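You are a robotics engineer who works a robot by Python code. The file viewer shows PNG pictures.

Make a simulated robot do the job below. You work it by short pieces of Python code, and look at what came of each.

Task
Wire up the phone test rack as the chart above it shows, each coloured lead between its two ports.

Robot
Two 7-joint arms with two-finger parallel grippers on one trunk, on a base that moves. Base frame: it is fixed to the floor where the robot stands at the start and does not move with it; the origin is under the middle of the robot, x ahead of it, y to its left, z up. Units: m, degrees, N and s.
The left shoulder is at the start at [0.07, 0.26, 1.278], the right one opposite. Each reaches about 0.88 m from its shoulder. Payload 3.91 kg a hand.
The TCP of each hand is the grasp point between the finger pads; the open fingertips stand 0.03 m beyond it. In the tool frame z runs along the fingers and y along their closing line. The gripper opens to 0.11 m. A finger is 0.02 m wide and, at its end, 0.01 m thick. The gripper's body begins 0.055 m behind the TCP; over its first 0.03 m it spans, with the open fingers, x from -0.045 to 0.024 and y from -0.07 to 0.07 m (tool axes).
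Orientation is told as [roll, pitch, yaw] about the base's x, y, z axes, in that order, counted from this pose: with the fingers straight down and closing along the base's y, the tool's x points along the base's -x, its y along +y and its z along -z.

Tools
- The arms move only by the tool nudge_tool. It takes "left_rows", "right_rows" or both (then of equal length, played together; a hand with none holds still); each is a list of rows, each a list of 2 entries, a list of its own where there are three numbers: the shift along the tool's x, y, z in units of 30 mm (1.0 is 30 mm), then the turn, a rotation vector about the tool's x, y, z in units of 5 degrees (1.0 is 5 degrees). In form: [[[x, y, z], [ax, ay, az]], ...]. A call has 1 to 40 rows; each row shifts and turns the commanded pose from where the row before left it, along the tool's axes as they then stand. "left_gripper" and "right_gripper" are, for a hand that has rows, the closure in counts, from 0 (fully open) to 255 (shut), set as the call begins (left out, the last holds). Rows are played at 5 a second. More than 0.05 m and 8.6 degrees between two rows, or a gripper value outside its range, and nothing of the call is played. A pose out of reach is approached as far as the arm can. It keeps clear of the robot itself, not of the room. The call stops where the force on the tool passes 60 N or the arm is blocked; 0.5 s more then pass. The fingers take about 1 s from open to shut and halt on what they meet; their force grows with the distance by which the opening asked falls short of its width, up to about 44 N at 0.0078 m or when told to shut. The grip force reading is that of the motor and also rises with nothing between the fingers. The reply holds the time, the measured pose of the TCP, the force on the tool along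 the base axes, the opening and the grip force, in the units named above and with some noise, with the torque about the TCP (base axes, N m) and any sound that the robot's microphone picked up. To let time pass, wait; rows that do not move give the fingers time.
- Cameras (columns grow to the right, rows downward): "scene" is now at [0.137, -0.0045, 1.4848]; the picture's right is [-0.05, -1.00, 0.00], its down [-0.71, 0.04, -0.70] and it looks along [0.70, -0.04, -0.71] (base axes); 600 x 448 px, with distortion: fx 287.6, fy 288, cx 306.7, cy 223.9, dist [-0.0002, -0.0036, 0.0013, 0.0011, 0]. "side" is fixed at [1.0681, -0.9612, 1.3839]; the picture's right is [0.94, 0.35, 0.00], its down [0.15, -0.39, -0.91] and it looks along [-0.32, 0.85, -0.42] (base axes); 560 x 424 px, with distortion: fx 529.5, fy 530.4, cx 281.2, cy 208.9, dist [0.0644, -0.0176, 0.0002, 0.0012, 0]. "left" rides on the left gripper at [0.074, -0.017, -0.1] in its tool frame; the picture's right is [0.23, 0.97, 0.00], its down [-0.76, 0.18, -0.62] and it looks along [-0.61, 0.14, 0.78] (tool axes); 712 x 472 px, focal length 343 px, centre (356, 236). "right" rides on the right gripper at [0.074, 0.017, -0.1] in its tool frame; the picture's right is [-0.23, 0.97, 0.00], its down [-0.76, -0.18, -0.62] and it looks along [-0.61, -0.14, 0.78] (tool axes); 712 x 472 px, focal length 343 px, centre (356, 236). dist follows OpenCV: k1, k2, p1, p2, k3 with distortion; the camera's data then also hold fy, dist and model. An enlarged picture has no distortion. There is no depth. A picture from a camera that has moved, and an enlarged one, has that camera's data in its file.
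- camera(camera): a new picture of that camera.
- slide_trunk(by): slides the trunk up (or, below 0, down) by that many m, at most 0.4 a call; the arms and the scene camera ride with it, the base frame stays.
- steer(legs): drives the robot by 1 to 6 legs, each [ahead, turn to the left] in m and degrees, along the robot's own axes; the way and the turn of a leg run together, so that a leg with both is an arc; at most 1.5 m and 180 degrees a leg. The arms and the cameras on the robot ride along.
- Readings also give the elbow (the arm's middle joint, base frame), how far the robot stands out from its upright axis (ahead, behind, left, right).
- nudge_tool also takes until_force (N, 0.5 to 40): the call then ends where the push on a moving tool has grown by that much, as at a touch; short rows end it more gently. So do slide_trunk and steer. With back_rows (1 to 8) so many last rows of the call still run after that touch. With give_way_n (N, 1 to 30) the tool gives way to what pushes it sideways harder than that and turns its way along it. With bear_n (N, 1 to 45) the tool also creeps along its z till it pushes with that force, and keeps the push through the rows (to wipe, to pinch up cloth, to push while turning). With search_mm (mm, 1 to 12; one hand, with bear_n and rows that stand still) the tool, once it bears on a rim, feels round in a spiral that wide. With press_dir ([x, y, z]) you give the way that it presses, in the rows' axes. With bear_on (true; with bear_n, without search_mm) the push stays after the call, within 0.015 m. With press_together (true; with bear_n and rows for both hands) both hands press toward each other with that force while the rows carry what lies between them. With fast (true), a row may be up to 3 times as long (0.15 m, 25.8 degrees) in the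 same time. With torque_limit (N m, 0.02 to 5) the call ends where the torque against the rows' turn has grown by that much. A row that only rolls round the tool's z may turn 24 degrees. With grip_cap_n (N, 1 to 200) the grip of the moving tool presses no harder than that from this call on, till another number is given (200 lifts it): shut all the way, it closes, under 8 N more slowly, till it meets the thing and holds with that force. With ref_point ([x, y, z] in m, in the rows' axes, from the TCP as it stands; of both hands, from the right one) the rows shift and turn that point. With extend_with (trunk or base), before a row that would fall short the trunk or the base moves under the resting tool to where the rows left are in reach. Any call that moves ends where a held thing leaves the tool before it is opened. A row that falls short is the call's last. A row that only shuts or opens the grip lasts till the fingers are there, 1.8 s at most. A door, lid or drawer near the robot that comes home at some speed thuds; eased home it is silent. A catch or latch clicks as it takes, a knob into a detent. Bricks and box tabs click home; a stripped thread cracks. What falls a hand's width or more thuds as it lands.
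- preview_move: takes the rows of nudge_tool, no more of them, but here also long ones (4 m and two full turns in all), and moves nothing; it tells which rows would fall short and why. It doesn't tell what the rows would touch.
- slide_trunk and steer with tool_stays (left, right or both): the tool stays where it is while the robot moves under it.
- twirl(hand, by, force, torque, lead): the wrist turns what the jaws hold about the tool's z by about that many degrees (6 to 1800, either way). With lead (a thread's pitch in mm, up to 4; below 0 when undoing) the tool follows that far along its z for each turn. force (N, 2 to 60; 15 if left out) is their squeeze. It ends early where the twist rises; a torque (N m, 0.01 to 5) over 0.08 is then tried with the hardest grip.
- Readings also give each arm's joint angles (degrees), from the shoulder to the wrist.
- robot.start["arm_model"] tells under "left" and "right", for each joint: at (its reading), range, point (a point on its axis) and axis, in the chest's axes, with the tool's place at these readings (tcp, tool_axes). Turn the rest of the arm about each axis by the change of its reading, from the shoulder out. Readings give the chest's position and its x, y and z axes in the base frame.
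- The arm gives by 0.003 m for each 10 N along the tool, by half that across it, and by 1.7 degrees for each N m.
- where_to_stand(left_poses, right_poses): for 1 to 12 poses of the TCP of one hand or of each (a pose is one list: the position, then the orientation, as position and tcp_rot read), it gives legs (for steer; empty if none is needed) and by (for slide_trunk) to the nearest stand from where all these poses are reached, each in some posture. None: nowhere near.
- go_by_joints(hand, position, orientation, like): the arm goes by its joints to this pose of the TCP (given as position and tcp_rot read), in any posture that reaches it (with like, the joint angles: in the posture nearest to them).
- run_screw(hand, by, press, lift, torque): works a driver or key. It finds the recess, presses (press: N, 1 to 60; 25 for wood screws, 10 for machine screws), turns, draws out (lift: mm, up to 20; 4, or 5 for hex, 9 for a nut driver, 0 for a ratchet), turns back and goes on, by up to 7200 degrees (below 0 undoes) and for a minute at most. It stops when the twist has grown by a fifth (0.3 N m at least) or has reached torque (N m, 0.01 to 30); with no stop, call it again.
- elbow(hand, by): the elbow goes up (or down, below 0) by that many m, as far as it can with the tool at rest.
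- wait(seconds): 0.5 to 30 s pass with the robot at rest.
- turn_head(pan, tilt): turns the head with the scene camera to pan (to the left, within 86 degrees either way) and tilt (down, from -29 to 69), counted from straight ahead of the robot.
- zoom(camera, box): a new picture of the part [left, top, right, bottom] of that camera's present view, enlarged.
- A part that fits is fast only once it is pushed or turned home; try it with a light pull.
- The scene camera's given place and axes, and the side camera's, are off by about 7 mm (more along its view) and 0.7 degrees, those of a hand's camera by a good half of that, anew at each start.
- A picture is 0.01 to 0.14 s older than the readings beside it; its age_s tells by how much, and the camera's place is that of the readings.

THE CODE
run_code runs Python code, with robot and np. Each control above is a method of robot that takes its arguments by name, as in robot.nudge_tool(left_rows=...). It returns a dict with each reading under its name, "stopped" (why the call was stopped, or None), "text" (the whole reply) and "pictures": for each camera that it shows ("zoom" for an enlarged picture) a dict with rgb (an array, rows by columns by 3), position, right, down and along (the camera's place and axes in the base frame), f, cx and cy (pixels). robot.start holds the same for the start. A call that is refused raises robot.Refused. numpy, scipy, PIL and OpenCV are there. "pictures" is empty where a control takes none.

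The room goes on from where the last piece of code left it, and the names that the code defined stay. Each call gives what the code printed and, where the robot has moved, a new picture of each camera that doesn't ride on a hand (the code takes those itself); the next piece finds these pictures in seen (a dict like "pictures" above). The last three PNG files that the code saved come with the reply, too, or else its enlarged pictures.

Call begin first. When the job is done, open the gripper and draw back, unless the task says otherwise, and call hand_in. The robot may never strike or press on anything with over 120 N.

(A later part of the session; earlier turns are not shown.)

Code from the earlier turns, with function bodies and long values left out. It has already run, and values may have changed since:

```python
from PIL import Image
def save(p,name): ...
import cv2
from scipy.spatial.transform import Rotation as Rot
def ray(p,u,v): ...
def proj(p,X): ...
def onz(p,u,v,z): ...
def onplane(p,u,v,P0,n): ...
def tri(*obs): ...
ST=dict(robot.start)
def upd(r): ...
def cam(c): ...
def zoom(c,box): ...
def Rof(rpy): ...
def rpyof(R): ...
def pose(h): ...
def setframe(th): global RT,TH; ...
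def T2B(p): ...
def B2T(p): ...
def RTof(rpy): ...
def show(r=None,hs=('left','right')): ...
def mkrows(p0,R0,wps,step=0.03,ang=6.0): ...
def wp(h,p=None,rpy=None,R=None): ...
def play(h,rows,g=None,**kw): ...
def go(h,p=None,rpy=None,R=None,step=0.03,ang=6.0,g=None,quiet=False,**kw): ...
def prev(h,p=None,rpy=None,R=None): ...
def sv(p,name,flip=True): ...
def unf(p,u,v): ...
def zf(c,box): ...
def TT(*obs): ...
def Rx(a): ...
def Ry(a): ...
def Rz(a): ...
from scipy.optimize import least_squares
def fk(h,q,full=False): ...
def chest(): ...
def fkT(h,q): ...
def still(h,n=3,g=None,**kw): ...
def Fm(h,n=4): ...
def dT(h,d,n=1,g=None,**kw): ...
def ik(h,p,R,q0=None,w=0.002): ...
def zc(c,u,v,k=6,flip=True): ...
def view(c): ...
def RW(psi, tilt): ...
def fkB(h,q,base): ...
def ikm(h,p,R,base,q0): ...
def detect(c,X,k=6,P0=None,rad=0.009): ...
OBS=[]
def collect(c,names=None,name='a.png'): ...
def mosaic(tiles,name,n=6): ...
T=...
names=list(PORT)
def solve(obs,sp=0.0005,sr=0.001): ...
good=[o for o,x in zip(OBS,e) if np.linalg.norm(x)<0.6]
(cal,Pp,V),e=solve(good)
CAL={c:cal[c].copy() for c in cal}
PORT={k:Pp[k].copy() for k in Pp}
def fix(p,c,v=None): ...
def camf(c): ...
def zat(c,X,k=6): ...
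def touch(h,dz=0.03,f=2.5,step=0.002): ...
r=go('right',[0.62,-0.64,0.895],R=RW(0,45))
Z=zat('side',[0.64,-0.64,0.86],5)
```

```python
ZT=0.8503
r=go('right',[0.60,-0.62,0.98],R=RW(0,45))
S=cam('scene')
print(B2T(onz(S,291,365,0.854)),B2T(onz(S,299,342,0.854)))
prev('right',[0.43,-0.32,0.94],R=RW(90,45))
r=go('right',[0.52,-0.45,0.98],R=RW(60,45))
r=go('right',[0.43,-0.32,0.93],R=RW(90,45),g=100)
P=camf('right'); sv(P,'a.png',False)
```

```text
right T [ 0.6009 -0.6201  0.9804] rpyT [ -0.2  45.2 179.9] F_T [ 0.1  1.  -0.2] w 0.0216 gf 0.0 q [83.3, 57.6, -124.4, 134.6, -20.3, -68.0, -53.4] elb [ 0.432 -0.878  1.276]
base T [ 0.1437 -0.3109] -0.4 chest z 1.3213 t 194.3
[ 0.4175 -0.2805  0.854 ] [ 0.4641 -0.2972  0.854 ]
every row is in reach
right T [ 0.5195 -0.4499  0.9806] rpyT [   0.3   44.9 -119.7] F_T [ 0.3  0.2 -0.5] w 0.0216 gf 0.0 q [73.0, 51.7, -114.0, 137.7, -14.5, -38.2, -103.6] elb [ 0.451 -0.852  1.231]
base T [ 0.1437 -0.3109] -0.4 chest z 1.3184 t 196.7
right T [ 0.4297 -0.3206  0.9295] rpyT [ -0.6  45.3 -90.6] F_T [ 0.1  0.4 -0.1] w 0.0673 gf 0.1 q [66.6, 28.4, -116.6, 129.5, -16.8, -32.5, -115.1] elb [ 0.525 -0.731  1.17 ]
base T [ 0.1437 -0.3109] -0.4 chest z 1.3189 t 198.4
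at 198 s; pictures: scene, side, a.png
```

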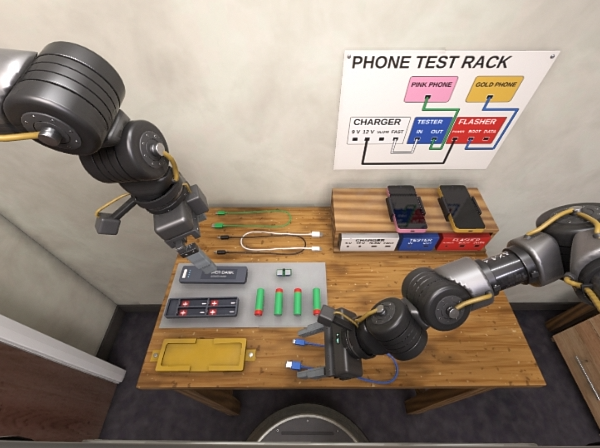

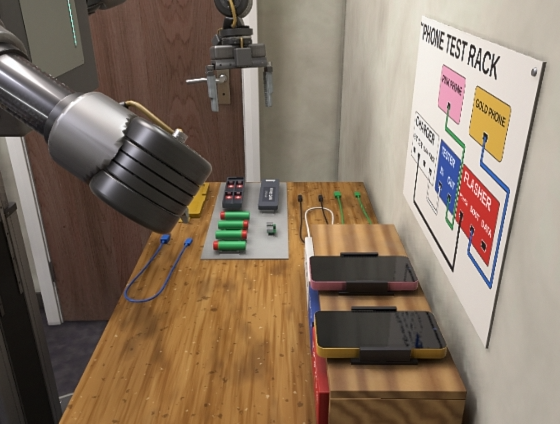

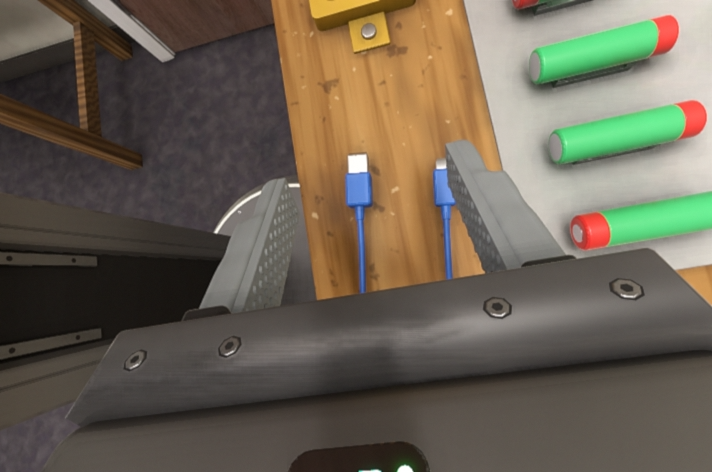

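```python
def ortho(P,c,z,half=0.035,psi=0,res=0.0001,name=None,grid=0.005):
    # image up = heading psi, image left = psi+90 ; labels in mm (a ahead, l left) from c
    n=int(2*half/res); a=half-(np.arange(n)+.5)*res
    A,Lf=np.meshgrid(a,a,indexing='ij'); e1=Rz(psi)[:,0]; e2=Rz(psi)[:,1]
    X=np.array([c[0],c[1],z])+A[...,None]*e1+Lf[...,None]*e2
    Xb=X.reshape(-1,3)@RT.T-np.array(P['position'])
    d=Xb@np.array(P['along']); x=Xb@np.array(P['right'])/d; y=Xb@np.array(P['down'])/d
    if P.get('dist') is not None: uv=proj(P,X.reshape(-1,3)@RT.T)
    else: uv=np.stack([P['cx']+P['f']*x,P['cy']+P.get('fy',P['f'])*y],1)
    uv=uv.reshape(n,n,2).astype(np.float32)
    im=cv2.remap(np.ascontiguousarray(P['rgb']),uv[...,0],uv[...,1],cv2.INTER_CUBIC)
    if grid:
        ov=im.copy(); k=int(half/grid)
        for i in range(-k,k+1):
            t=int(round((half-i*grid)/res)); col=(255,0,255) if i==0 else (0,255,255)
            cv2.line(ov,(t,0),(t,n),col,1); cv2.line(ov,(0,t),(n,t),col,1)
        im=cv2.addWeighted(im,0.7,ov,0.3,0)
        for i in range(-k,k+1):
            t=int(round((half-i*grid)/res))
            cv2.putText(im,str(int(round(i*grid*1000))),(t+2,12),0,0.4,(255,255,255),1); cv2.putText(im,str(int(round(i*grid*1000))),(2,t-2),0,0.4,(255,255,255),1)
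    if name: Image.fromarray(im).save(name)
    return im
cA=B2T(onz(P,358,190,0.858)); cC=B2T(onz(P,443,186,0.857)); print(cA,cC)
r=go('right',[0.445,-0.32,0.93],R=RW(90,45),g=60); still('right',2)
Z=zat('right',cA,4); ortho(Z,cA,0.858,psi=90,name='a.png',half=0.03)
Z=zat('right',cC,4); ortho(Z,cC,0.857,psi=90,name='b.png',half=0.03)
```

```text
[ 0.4194 -0.2893  0.858 ] [ 0.4683 -0.2972  0.857 ]
right T [ 0.4463 -0.318   0.9306] rpyT [  0.1  45.3 -90.2] F_T [-0.1  1.2 -0.3] w 0.0841 gf 0.1 q [67.8, 28.4, -115.8, 127.8, -17.5, -30.2, -114.6] elb [ 0.529 -0.729  1.175]
base T [ 0.1437 -0.3109] -0.4 chest z 1.3189 t 199.3
at 200 s; pictures: scene, side, a.png, b.png
```

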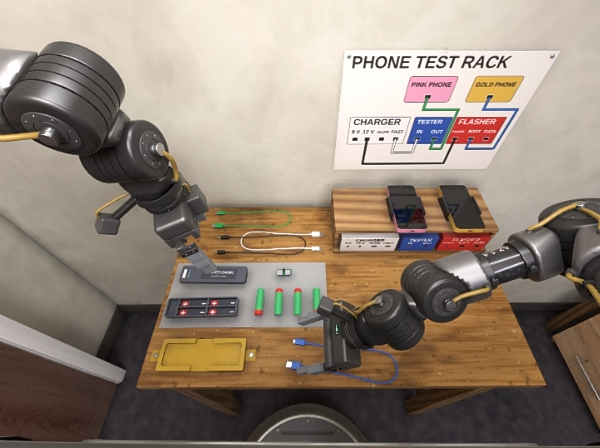

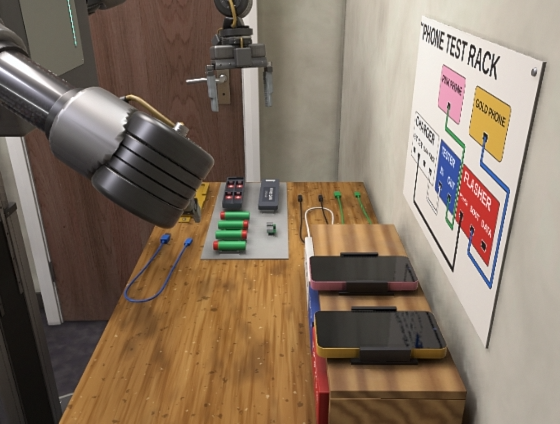

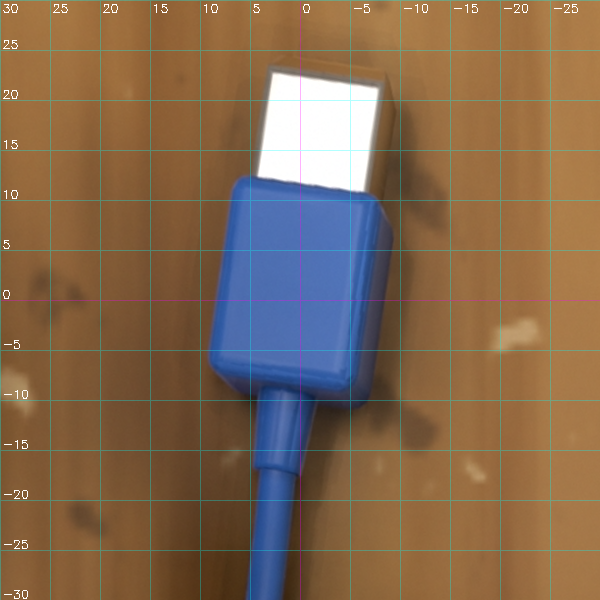

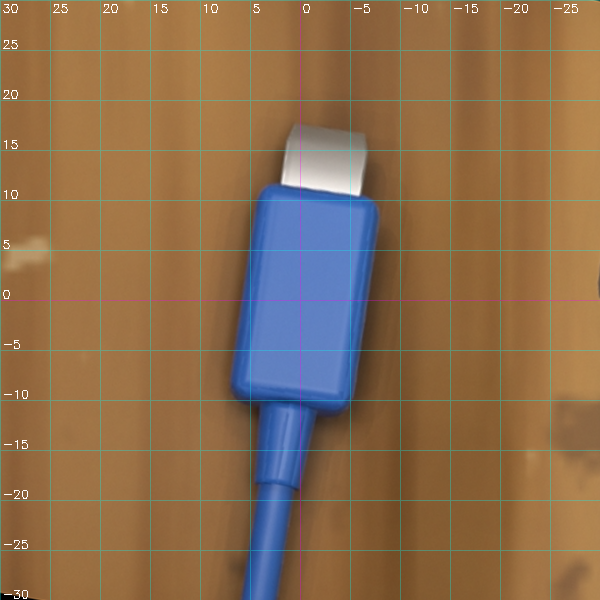

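```python
def gcount(w): return int(round(255*(1-w/0.11)))
def servo(h,p,R,n=2,tol=0.0004,**kw):
    for i in range(n):
        p0,R0=pose(h); e=np.linalg.norm(B2T(p0)-p); a=np.degrees(np.linalg.norm(Rot.from_matrix((RT.T@R0).T@R).as_rotvec()))
        if e<tol and a<0.25: break
        rows=mkrows(p0,R0,[(T2B(p),RT@R)],0.01,3)+[[[0,0,0],[0,0,0]]]
        r=play(h,rows,**kw)
        if r['stopped']: print(r['stopped']); break
def opt(c,a,l,psi): return np.array(c[:2])+(Rz(psi)@np.array([a,l,0])/1000)[:2]
def pick_pose(F,psi,back=0.0155,tilt=45,clear=0.0007):
    R=RW(psi,tilt); corner=np.array([F[0],F[1],ZT+clear])-back*Rz(psi)[:,0]
    return corner-R@np.array([-0.01,0,0.03]),R
def straddle(F,psi,wd,h='right',back=0.0155,tilt=45):
    p,R=pick_pose(F,psi,back,tilt)
    go(h,p+[0,0,0.025],R=R,g=gcount(wd),quiet=True); still(h,2)
    servo(h,p+[0,0,0.012],R)
    r=dT(h,[0,0,-0.009],5,until_force=3)
    if r['stopped']: print(r['stopped'])
    servo(h,p+[0,0,0.0005],R,n=2,until_force=3); show(None,[h]); print('aim',p)
    return p,R
F=opt(cA,11.7,-0.3,90); psi=82.5
p,R=straddle(F,psi,0.030)
Z=zat('right',[*F,0.858],4); ortho(Z,F,0.858,psi=psi,name='a.png',half=0.03)
```

```text
right T [ 0.4158 -0.3074  0.8816] rpyT [  0.   45.2 -97.6] F_T [-0.   0.8  0. ] w 0.0305 gf 0.0 q [54.4, 27.6, -115.5, 124.8, -8.0, -40.4, -124.5] elb [ 0.484 -0.725  1.104]
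base T [ 0.1437 -0.3109] -0.4 chest z 1.3189 t 205.8
aim [ 0.4159 -0.307   0.8793]
at 206 s; pictures: scene, side, a.png
```

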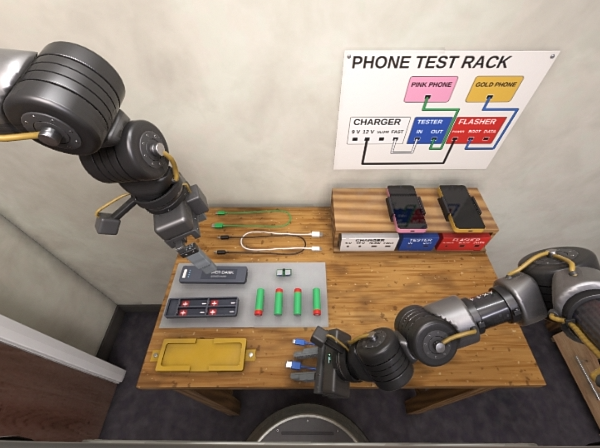

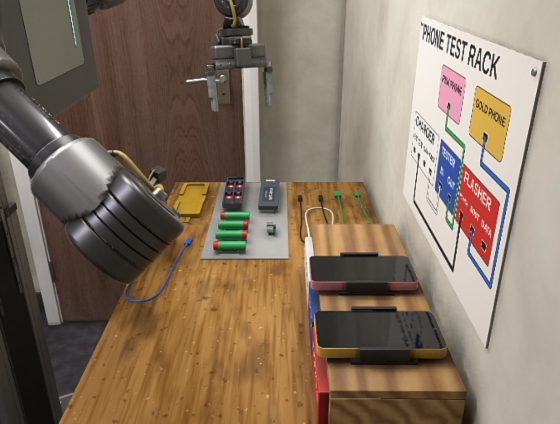

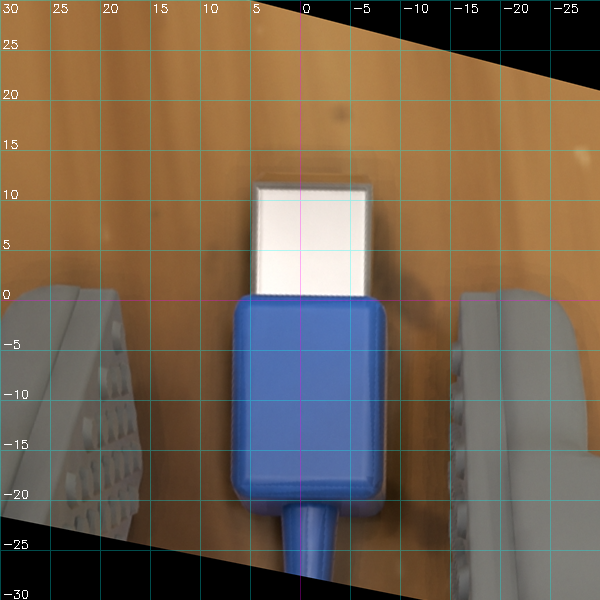

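```python
dT('right',Rz(psi)@np.array([0,-0.0008,0]))
for i in range(6):
    r=dT('right',[0,0,-0.0006]); Fo,M=Fm('right',3); z=pose('right')[0][2]; print(B2T(pose('right')[0]),Fo.round(2))
    if Fo[2]>1 or z<0.8795: break
r=still('right',5,g=255,grip_cap_n=200); show(r,['right']); print(Fm('right'))
Z=zat('right',[*F,0.858],4); ortho(Z,F,0.858,psi=psi,name='a.png',half=0.03)
```

```text
[ 0.4161 -0.3075  0.8801] [ 0.21 -0.28 -0.09]
[ 0.4159 -0.3069  0.8797] [0.05 0.07 0.03]
[ 0.4159 -0.3069  0.8798] [-0.09  0.21 -0.09]
[ 0.4151 -0.3079  0.8783] [ 0.89 -0.16  1.1 ]
right T [ 0.4151 -0.308   0.8783] rpyT [ -0.1  45.1 -97.6] F_T [-0.4 -0.1  0.2] w 0.0137 gf 44.1 q [54.4, 27.5, -116.1, 124.5, -7.3, -40.2, -124.8] elb [ 0.489 -0.724  1.101]
base T [ 0.1437 -0.3109] -0.4 chest z 1.3183 t 212.3
(array([-0.0419, -0.2833,  0.33  ]), array([ 0.0305, -0.0327,  0.01  ]))
at 213 s; pictures: scene, side, a.png
```

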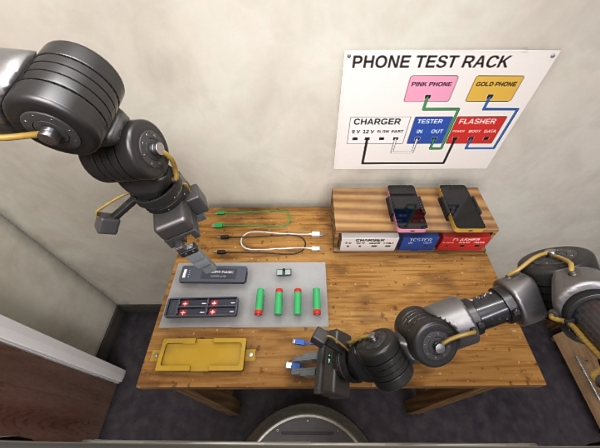

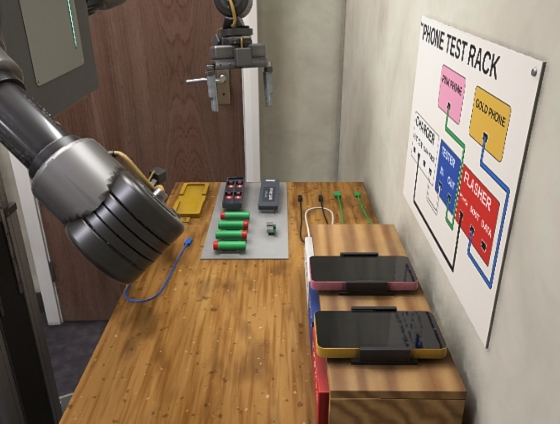

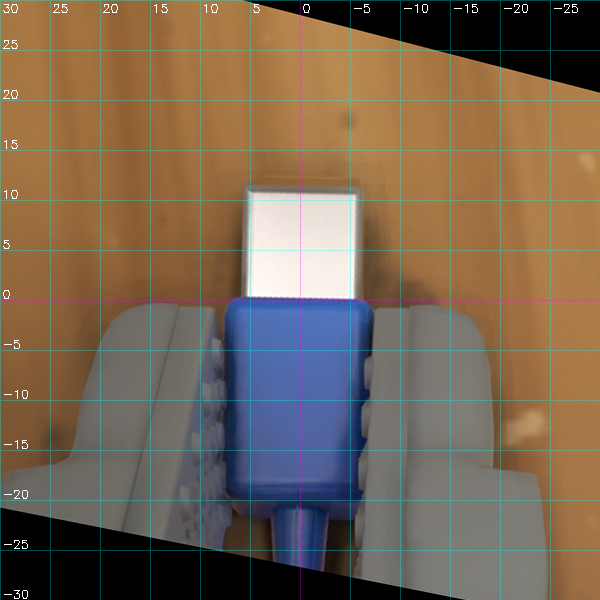

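```python
def tcpT(h='right'):
    p,R=pose(h); return B2T(p),RT.T@R
def set_plug(tipT,psi,h='right'):
    global TIP,RPL
    p,R=tcpT(h); TIP=R.T@(np.array(tipT)-p); RPL=R.T@Rz(psi); print('TIP',TIP*1000,'axis',RPL[:,0])
def tip(h='right'):
    p,R=tcpT(h); return p+R@TIP,R@RPL
def tcp_for(tipT,Rp=np.eye(3)):
    R=Rp@RPL.T; return np.array(tipT)-R@TIP,R
set_plug([*opt(F,12.2,0,psi),ZT+0.004],psi)
def toolview(h='right',name=None,k=4,half=0.025):
    t,Rp=tip(h); Z=zat(h,t-0.008*Rp[:,0],k)
    return Z,ortho(Z,t,t[2]+0.002,psi=np.degrees(np.arctan2(Rp[1,0],Rp[0,0])),name=name,half=half)
toolview(name='a.png')
p,R=tcpT(); r=go('right',p+[0,0,0.08],R=R,step=0.01)
r=go('right',[0.50,-0.55,0.97],R=RW(50,45),step=0.015,ang=4)
toolview(name='b.png')
```

```text
TIP [13.2122  0.5906 47.258 ] axis [ 0.7059 -0.0005  0.7083]
right T [ 0.4161 -0.3079  0.9588] rpyT [ -0.1  45.1 -97.6] F_T [ 0.3 -0.  -0.2] w 0.0137 gf 44.2 q [67.1, 24.9, -115.8, 136.5, -17.9, -46.7, -105.3] elb [ 0.534 -0.707  1.167]
base T [ 0.1437 -0.3109] -0.4 chest z 1.3192 t 215.3
right T [ 0.4986 -0.5514  0.9698] rpyT [  -0.1   45.2 -130.4] F_T [0.9 0.9 0.1] w 0.0137 gf 44.1 q [61.7, 71.3, -110.5, 139.1, -5.1, -32.5, -117.0] elb [ 0.339 -0.923  1.24 ]
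base T [ 0.1437 -0.3109] -0.4 chest z 1.3218 t 219.3
at 219 s; pictures: scene, side, a.png, b.png
```

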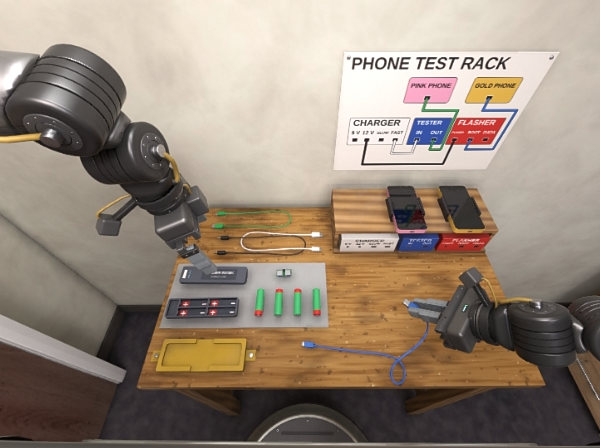

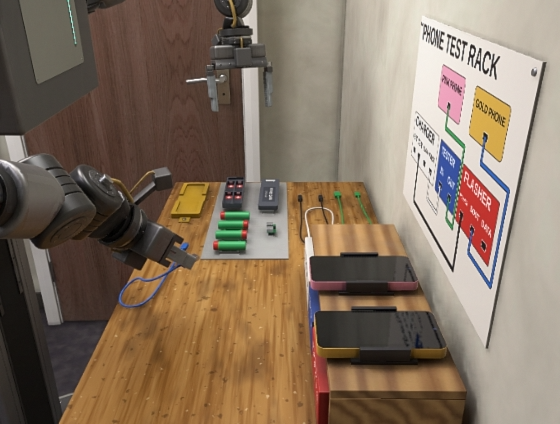

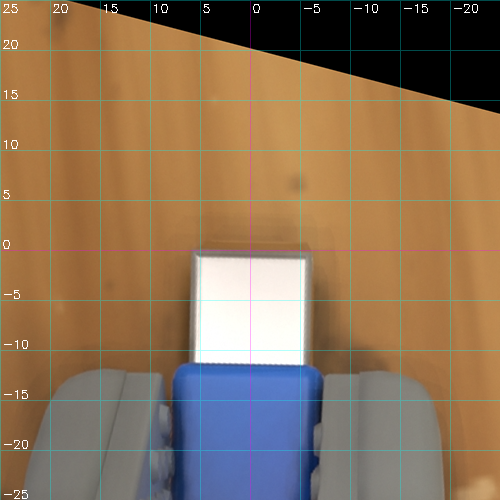

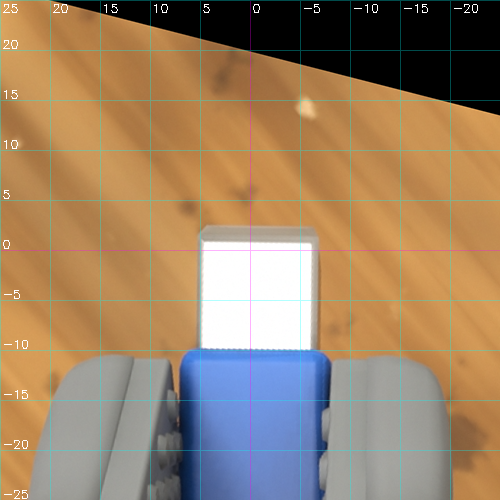

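```python
MOUNT={}
for c in('left','right'):
    ps=[];Rs=[]
    for i in range(6):
        still(c,1); P=cam(c); p,R=pose(c)
        ps.append(R.T@(P['position']-p)); Rs.append(R.T@np.array([P['right'],P['down'],P['along']]).T)
    print(c,np.array(ps)*1000)
    MOUNT[c]=(np.mean(ps[2:],0),Rot.from_matrix(np.array(Rs[2:])).mean().as_matrix()); print(MOUNT[c][1])
prev('right',[0.62,-0.56,1.20],R=RW(50,30))
r=go('right',[0.62,-0.56,1.20],R=RW(50,30),step=0.015,ang=4)
```

```text
left [[ 74.4524 -17.6947 -99.8147]
 [ 74.4793 -17.5535 -99.7181]
 [ 74.4698 -17.6946 -99.7162]
 [ 74.4793 -17.5535 -99.7181]
 [ 74.4698 -17.6946 -99.7162]
 [ 74.4051 -17.6192 -99.7049]]
[[ 0.2255 -0.7617 -0.6074]
 [ 0.9742  0.1767  0.1401]
 [ 0.0006 -0.6234  0.7819]]
right [[ 74.5025  17.9742 -99.7077]
 [ 74.5025  17.9742 -99.7077]
 [ 74.5263  18.0683 -99.6838]
 [ 74.5025  17.9742 -99.7077]
 [ 74.5025  17.9742 -99.7077]
 [ 74.5025  17.9742 -99.7077]]
[[-0.2257 -0.7614 -0.6077]
 [ 0.9742 -0.176  -0.1412]
 [ 0.0005 -0.6239  0.7815]]
every row is in reach
right T [ 0.6196 -0.5594  1.1994] rpyT [   0.3   30.2 -129.8] F_T [ 1.1 -0.3 -0.4] w 0.0137 gf 43.9 q [118.9, 56.0, -103.8, 129.5, -60.0, 5.8, -62.5] elb [ 0.42  -0.872  1.426]
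base T [ 0.1437 -0.3109] -0.4 chest z 1.3186 t 226.9
at 227 s; pictures: scene, side
```

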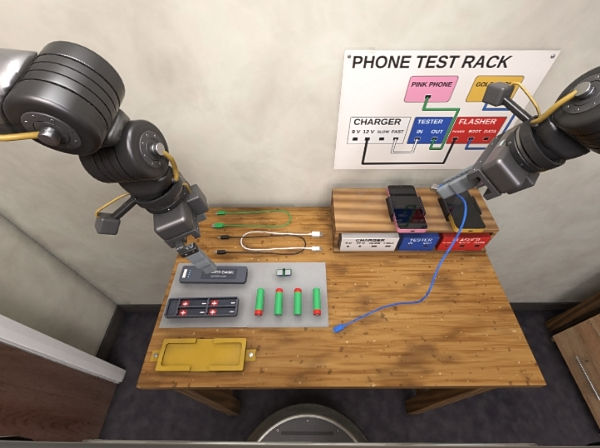

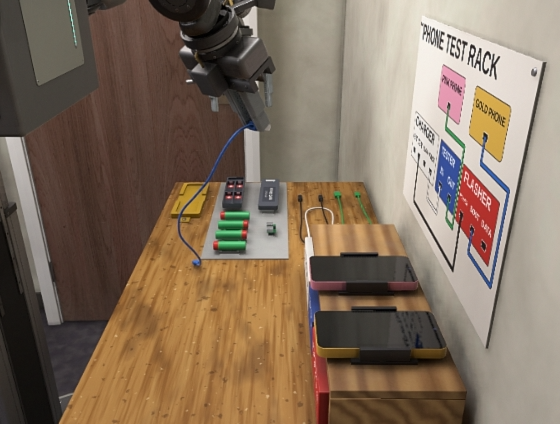

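```python
def tcp_cam(P,c):
    # P: uncalibrated picture data
    Rc=np.array([P['right'],P['down'],P['along']]).T; U,_,Vt=np.linalg.svd(Rc); Rc=U@Vt
    R=Rc@MOUNT[c][1].T; return B2T(np.array(P['position'])-R@MOUNT[c][0]),RT.T@R
r=go('right',[0.60,-0.70,1.03],R=RW(10,45),step=0.015,ang=4)
p,R=tcp_for(PORT['BOOT']-[0.04,0,-0.02]); r=go('right',p,R=R,step=0.015,ang=4)
p,R=tcp_for(PORT['BOOT']-[0.012,0,0]); r=go('right',p,R=R,step=0.008,until_force=4); servo('right',p,R)
r=go('left',[0.60,-0.38,1.04],[0,-30,-75])
r=go('left',[0.62,-0.54,0.96],[0,-40,-80]); still('left',2); still('right',2); show(None)
sv(cam('left'),'a.png'); sv(zat('left',PORT['BOOT']-[0.012,0,0],6),'b.png'); sv(zat('right',PORT['BOOT']-[0.012,0,0],4),'c.png',False)
```

```text
right T [ 0.5999 -0.7003  1.0297] rpyT [   0.4   45.1 -169.9] F_T [-0.3  0.3 -0.2] w 0.0137 gf 44.2 q [85.1, 80.3, -112.1, 133.8, -24.2, -41.5, -74.8] elb [ 0.302 -0.942  1.299]
base T [ 0.1437 -0.3109] -0.4 chest z 1.3187 t 231.2
right T [ 0.6233 -0.7284  0.9301] rpyT [ -0.4  44.8 180. ] F_T [-0.8 -0.4 -0.3] w 0.0137 gf 43.8 q [75.4, 71.9, -122.7, 119.9, 1.4, -44.7, -81.7] elb [ 0.344 -0.926  1.26 ]
base T [ 0.1437 -0.3109] -0.4 chest z 1.3137 t 233.2
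right T [ 0.6521 -0.7284  0.91  ] rpyT [ -0.3  45.2 179.5] F_T [ 0.9 -0.1  0. ] w 0.0137 gf 44.0 q [73.4, 67.2, -121.7, 113.0, 2.2, -42.6, -79.8] elb [ 0.37  -0.913  1.248]
base T [ 0.1437 -0.3109] -0.4 chest z 1.3137 t 235.1
left T [ 0.6003 -0.3801  1.0405] rpyT [  0.2 -29.7 -75.3] F_T [ 0.5  0.4 -0.6] w 0.1103 gf 0.0 q [90.7, 9.3, -100.7, 109.1, -52.0, -14.7, 110.5] elb [ 0.599 -0.027  1.316]
base T [ 0.1437 -0.3109] -0.4 chest z 1.3176 t 239.1
left T [ 0.6209 -0.5405  0.9611] rpyT [ -0.2 -40.6 -79.9] F_T [ 0.6  0.7 -0.4] w 0.1103 gf 0.1 q [76.9, -9.3, -104.8, 76.6, -33.5, -11.7, 88.9] elb [ 0.573 -0.146  1.229]
base T [ 0.1437 -0.3109] -0.4 chest z 1.3196 t 241.1
left T [ 0.6209 -0.5408  0.961 ] rpyT [ -0.1 -40.6 -79.9] F_T [ 0.4 -0.   1. ] w 0.1103 gf 0.0 q [76.9, -9.3, -104.8, 76.7, -33.5, -11.7, 88.9] elb [ 0.573 -0.146  1.229]
right T [ 0.6527 -0.7313  0.9099] rpyT [   0.3   44.7 -179.6] F_T [-0.4  0.5 -0.5] w 0.0137 gf 44.1 q [72.4, 66.8, -121.5, 111.9, 2.4, -42.0, -80.4] elb [ 0.371 -0.911  1.253]
base T [ 0.1437 -0.3109] -0.4 chest z 1.3193 t 242.0
at 242 s; pictures: scene, side, a.png, b.png, c.png
```

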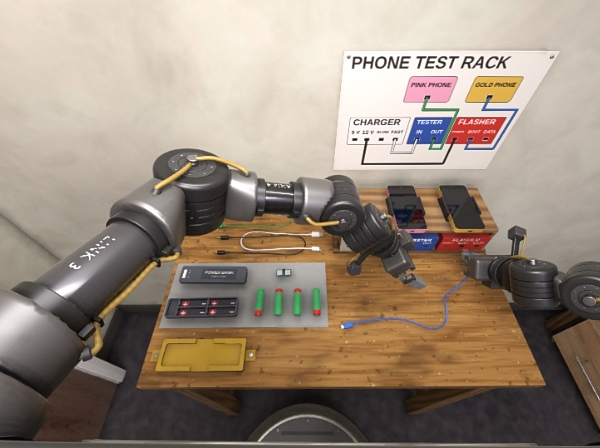

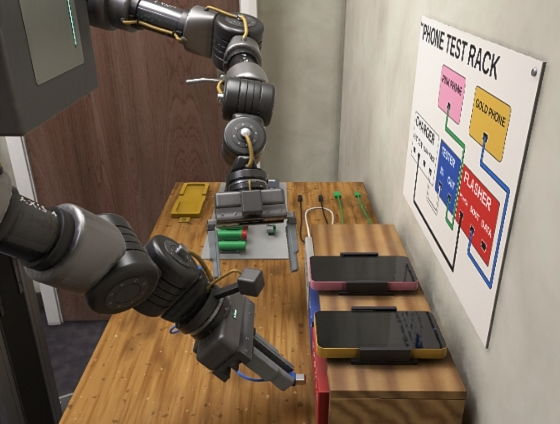

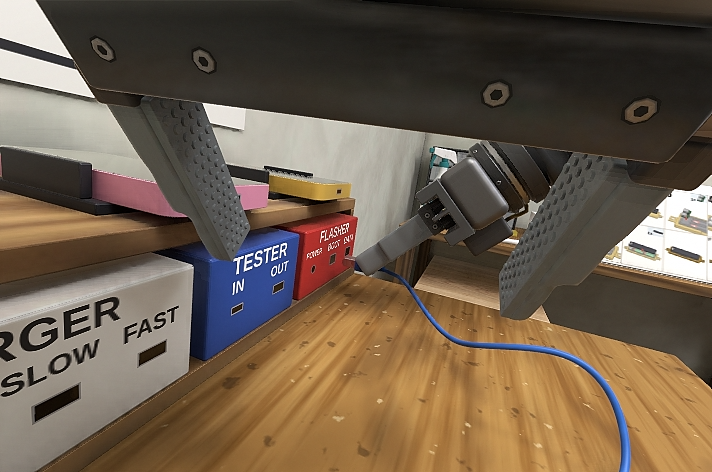

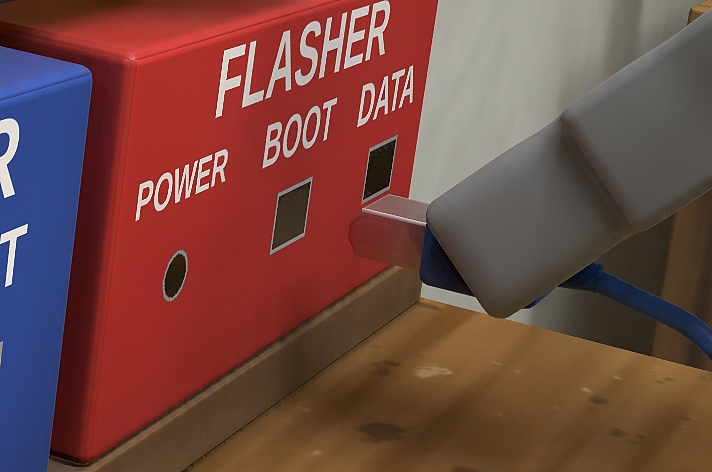

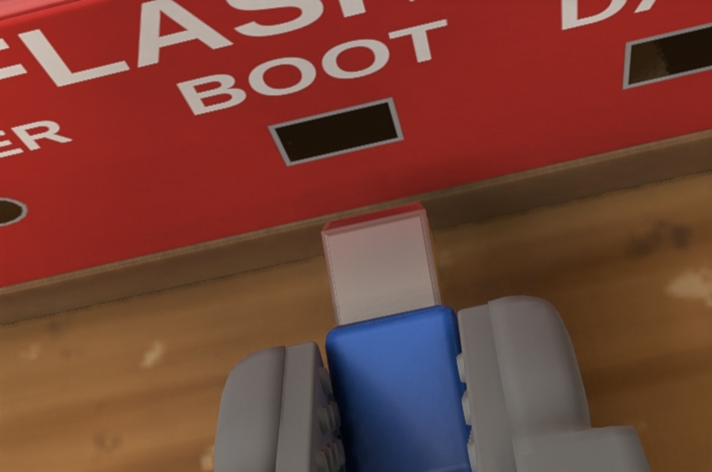

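```python
def ortho3(P,c,eu,el,half=0.02,res=0.00007,name=None,grid=0.005,lab=''):
    # image up = eu, image left = el (T frame), centred on c
    n=int(2*half/res); a=half-(np.arange(n)+.5)*res
    A,Lf=np.meshgrid(a,a,indexing='ij')
    X=np.array(c)+A[...,None]*np.array(eu,float)+Lf[...,None]*np.array(el,float)
    uv=proj(P,X.reshape(-1,3)@RT.T).reshape(n,n,2).astype(np.float32)
    im=cv2.remap(np.ascontiguousarray(P['rgb']),uv[...,0],uv[...,1],cv2.INTER_CUBIC)
    im=(255*(im/255.)**0.75).astype(np.uint8)
    ov=im.copy(); k=int(half/grid+1e-6)
    for i in range(-k,k+1):
        t=int(round((half-i*grid)/res)); col=(255,0,255) if i==0 else (0,255,255)
        cv2.line(ov,(t,0),(t,n),col,1); cv2.line(ov,(0,t),(n,t),col,1)
    im=cv2.addWeighted(im,0.7,ov,0.3,0)
    for i in range(-k,k+1):
        t=int(round((half-i*grid)/res)); s=str(int(round(i*grid*1000)))
        cv2.putText(im,s,(t+2,12),0,0.4,(255,255,255),1); cv2.putText(im,s,(2,t-2),0,0.4,(255,255,255),1)
    cv2.putText(im,lab,(30,n-8),0,0.55,(255,255,0),1)
    if name: Image.fromarray(im).save(name)
    return im
EU,EW,EZ=np.eye(3)
T=[]
for k in('FAST','IN','OUT','POWER','BOOT','PINK'):
    T.append(ortho3(zat('left',PORT[k]),PORT[k],EZ,EW,half=0.012,lab=k))
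mosaic(T,'a.png',3)
ZL=zat('left',PORT['BOOT']-[0.012,0,0],6); ZS=zat('side',PORT['BOOT']-[0.02,0,0],6)
t,Rp=tip(); print(t-PORT['BOOT'])
mosaic([ortho3(ZL,t+[-0.008,0.006,0],EZ,EU,half=0.025,res=0.0001,lab='left cam, near side'),ortho3(ZS,t+[-0.008,-0.006,0],EZ,-EU,half=0.025,res=0.0001,lab='side cam')],'b.png',2)
save(ZS,'c.png')
```

```text
[-0.0113 -0.002  -0.    ]
at 242 s; pictures: a.png, b.png, c.png
```

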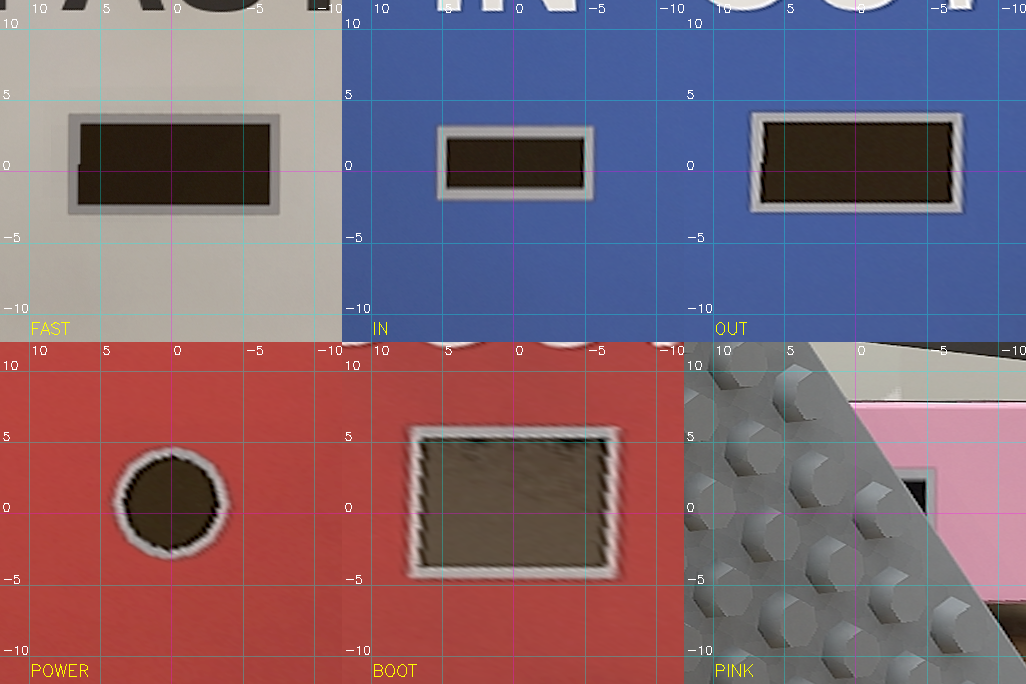

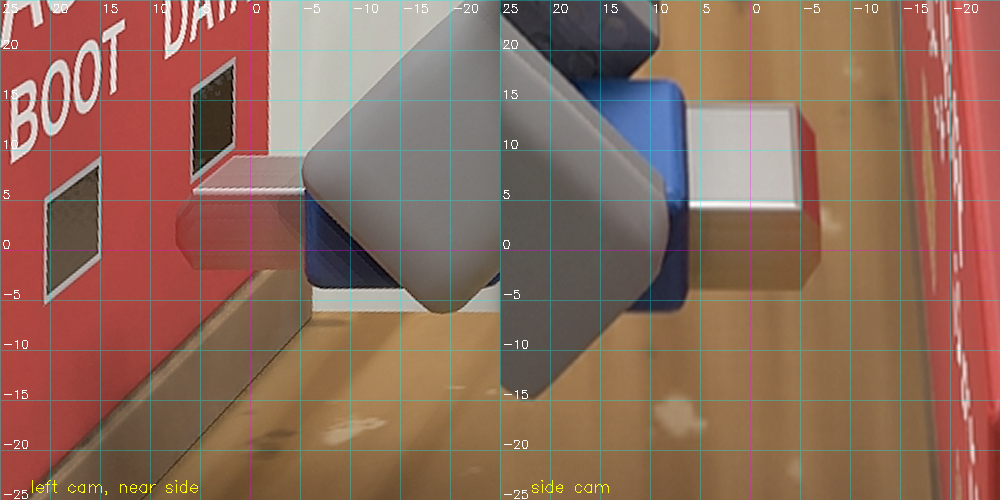

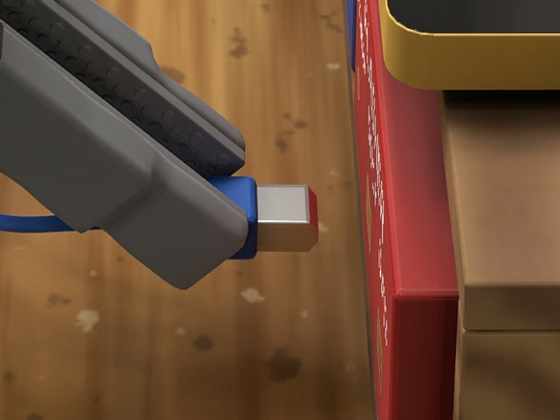

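```python
def adj_tip(dT_,h='right'):
    global TIP
    p,R=tcpT(h); TIP=TIP+R.T@np.array(dT_)
adj_tip([0,0,0.0016])
def topview(k=None,hz=0.004,h='right',name='a.png',half=0.022):
    P0=cam(h); p,R=tcp_cam(P0,h); t=p+R@TIP; Rp=R@RPL
    Z=zat(h,t,4)
    im=ortho3(Z,t+hz*Rp[:,2],Rp[:,0],Rp[:,1],half=half,res=half/300,name=name,lab='top, plug frame')
    if k:
        D=detect(h,PORT[k],k=5)
        if D is not None:
            X=B2T(onplane(fix(D,h),*D['uv'],T2B(PORT[k]),T2B(EU))); print('port seen - model',(X-PORT[k])*1000)
        print('tip-port',(t-PORT[k])*1000,'plug rpy',Rot.from_matrix(Rp).as_euler('xyz',degrees=True).round(2))
    return im
topview('BOOT');
```

```text
port seen - model [ 0.     -0.0782  1.4984]
tip-port [-12.9586  -1.6383   1.8392] plug rpy [-0.21  0.39  0.1 ]
at 242 s; pictures: a.png
```

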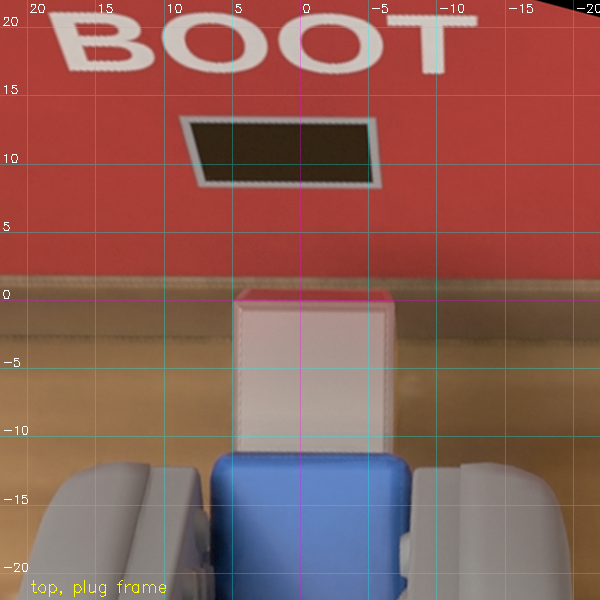

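```python
adj_tip([0.0013,-0.00105,0])
def tipc(h='right'):
    p,R=tcp_cam(cam(h),h); return p+R@TIP,R@RPL
def aim(goal,Rg=np.eye(3),n=4,tol=0.0004,h='right',verbose=True,**kw):
    for i in range(n+1):
        P0=cam(h); p,R=tcp_cam(P0,h); t=p+R@TIP; Rp=R@RPL
        e=np.array(goal)-t; a=np.degrees(np.linalg.norm(Rot.from_matrix(Rp.T@Rg).as_rotvec()))
        if verbose: print(' err mm',(e*1000).round(2),'deg',round(a,2),'reading diff',((tip(h)[0]-t)*1000).round(1))
        if (np.abs(e[1:]).max()<tol and abs(e[0])<0.0012 and a<0.6) or i==n: break
        p1,R1=tcp_for(goal,Rg if a>0.4 else Rp)
        gain=1.0 if np.linalg.norm(e)>0.003 else 0.7
        p1=p+(p1-p)*gain
        rows=mkrows(p,R,[(p1,R1)],0.004,2)+[[[0,0,0],[0,0,0]]]*2
        r=play(h,rows,**kw)
        if r['stopped']: print(r['stopped']); break
def sideview(k,hw=0.006,name='b.png',c='left',half=0.02):
    t,Rp=tipc(); Z=zat(c,(t+PORT[k])/2,6)
    D=detect(c,PORT[k])
    if D is not None: print('left: port seen - model',(B2T(onplane(fix(D,c),*D['uv'],T2B(PORT[k]),T2B(EU)))-PORT[k])*1000)
    return ortho3(Z,PORT[k]+[0,hw,0],EZ,EU,half=half,res=half/300,name=name,lab='side, port frame')
aim(PORT['BOOT']-[0.004,0,0],until_force=4)
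topview('BOOT'); sideview('BOOT');
```

```text
err mm [ 7.66  2.69 -1.84] deg 0.46 reading diff [ 1.7 -0.4 -0.3]
 err mm [-0.52 -2.08 -0.49] deg 0.32 reading diff [ 1.1 -1.  -1.3]
 err mm [0.17 0.98 1.04] deg 0.29 reading diff [ 0.6  0.1 -0.5]
 err mm [-1.5   1.68  0.01] deg 0.39 reading diff [-0.7 -0.  -0.2]
 err mm [-0.22 -0.26 -0.77] deg 0.36 reading diff [-0.1  0.5  0.5]
port seen - model [ 0.     -0.6918  2.0416]
tip-port [-3.7773  0.2589  0.7661] plug rpy [-0.27 -0.21  0.13]
at 246 s; pictures: scene, side, a.png, b.png
```

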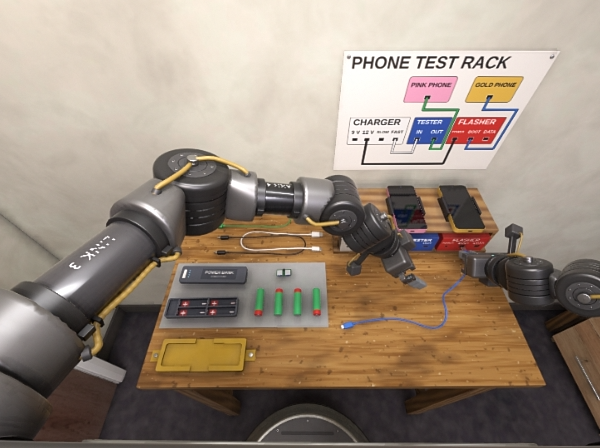

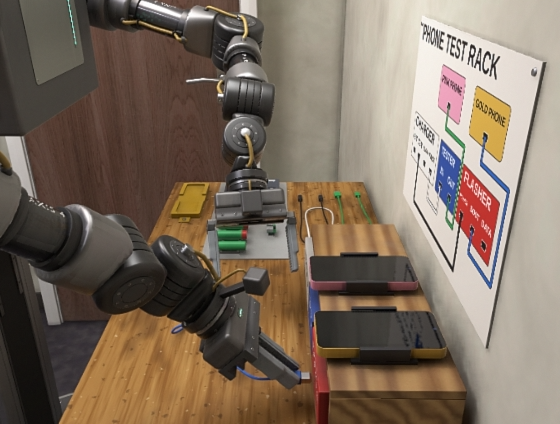

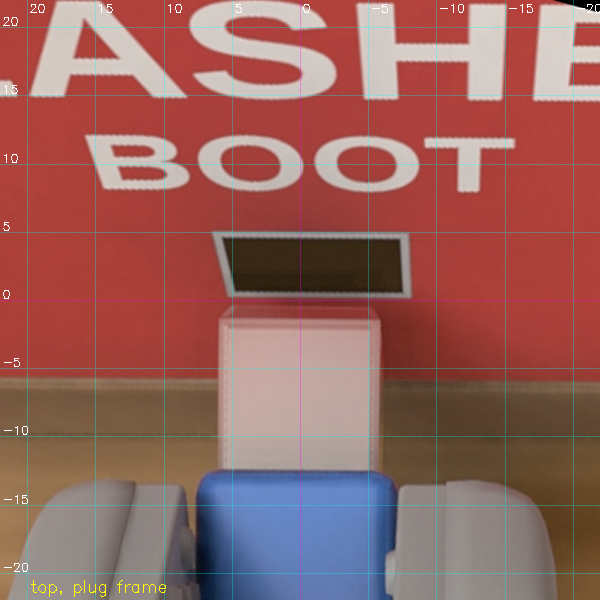

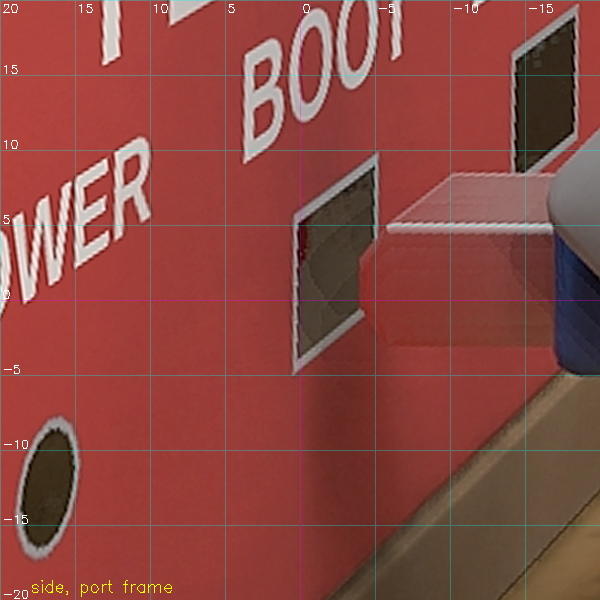

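```python
def state(k,h='right'):
    Fo,M=Fm(h,3); t,Rp=tipc(h); print('tip-port',((t-PORT[k])*1000).round(2),'F',Fo.round(1),'M',M.round(2),'w',ST[h+'_gripper_width'],'rpy',Rot.from_matrix(Rp).as_euler('xyz',degrees=True).round(1)); return (t-PORT[k]),Fo
def snd(r):
    for l in r['text'].split('\n'):
        if any(s in l.lower() for s in('sound','click','heard','thud','crack','stopped','search','felt','sank','went')): print('>>',l)
r=dT('right',[0.008,-0.0007,-0.0002],8,until_force=6); snd(r); state('BOOT')
topview(); sideview('BOOT');
```

```text
tip-port [2.86 0.62 0.94] F [-2.6  1.2 -1.7] M [-0.    0.14  0.05] w 0.0137 rpy [-0.2  0.1  0.3]
at 248 s; pictures: scene, side, a.png, b.png
```

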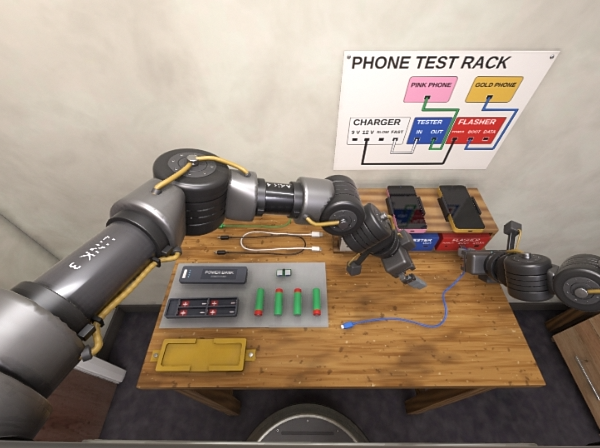

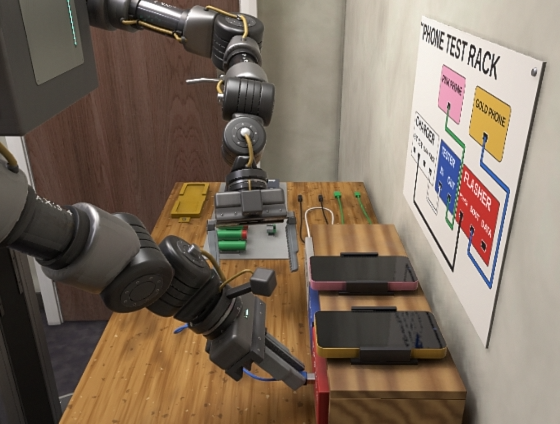

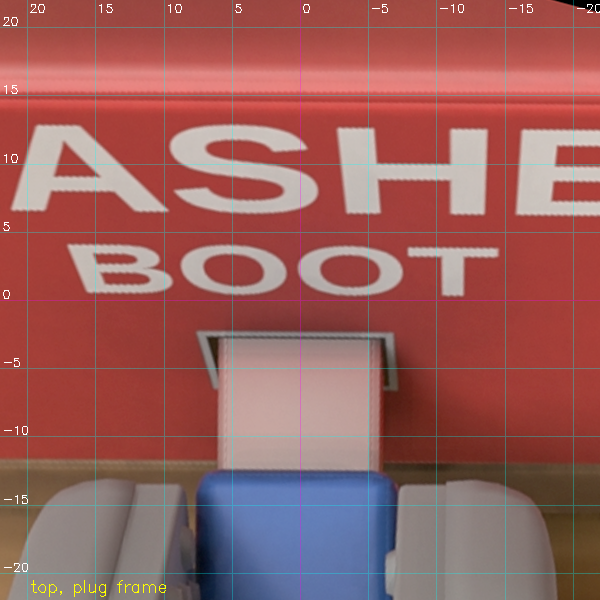

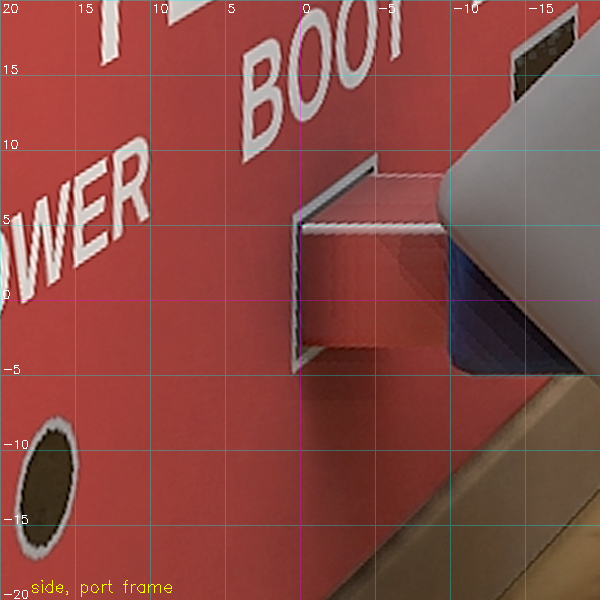

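```python
def push(k,maxd,fmax=18,step=0.002,n=10,h='right'):
    d,Fo=state(k,h)
    for i in range(n):
        lat=np.clip(np.array([0,Fo[1],Fo[2]])*0.00012,-0.0006,0.0006)
        r=dT(h,np.array([step,0,0])+lat,2); snd(r)
        d,Fo=state(k,h)
        if d[0]>maxd or Fo[0]<-fmax or r['stopped']: break
push('BOOT',0.0135,fmax=16)
topview(); sideview('BOOT');
```

```text
tip-port [2.87 0.63 0.95] F [-2.3  1.3 -1.9] M [0.03 0.12 0.  ] w 0.0137 rpy [-0.2  0.1  0.3]
tip-port [4.61 0.19 0.62] F [-3.1  0.6 -0.2] M [-0.02  0.09  0.02] w 0.0137 rpy [-0.2 -0.   0.2]
tip-port [ 5.7  -0.46  0.48] F [-2.6 -0.5 -0.2] M [-0.02  0.07  0.  ] w 0.0137 rpy [-0.3  0.   0. ]
tip-port [ 5.56 -1.42  1.65] F [-4.8 -1.4  0.9] M [-0.06  0.09 -0.05] w 0.0137 rpy [-0.4  0.  -0. ]
tip-port [8.97 0.57 0.89] F [-7.   0.5  1.2] M [0.03 0.15 0.06] w 0.0137 rpy [-0.3  0.1  0.3]
tip-port [8.26 1.16 0.47] F [-8.6  0.3  1.2] M [-0.    0.16 -0.02] w 0.0137 rpy [-0.3  0.2  0.3]
tip-port [9.26 0.54 0.65] F [-11.1   0.4   1.4] M [0.01 0.17 0.03] w 0.0137 rpy [-0.3  0.3  0.3]
>> heard: snap
tip-port [13.3  -1.03  0.73] F [-7.7  0.2  1.2] M [-0.    0.13 -0.01] w 0.0137 rpy [-0.2  0.1  0.2]
tip-port [12.81 -0.74  1.35] F [-11.3   0.3   2. ] M [-0.    0.19 -0.05] w 0.0137 rpy [-0.3  0.4  0.3]
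tip-port [14.32  0.8   1.2 ] F [-15.   -0.3   1.9] M [0.01 0.23 0.03] w 0.0137 rpy [-0.3  0.3  0.3]
left: port seen - model [ 0.     -0.6835 -3.6755]
at 261 s; pictures: scene, side, a.png, b.png
```

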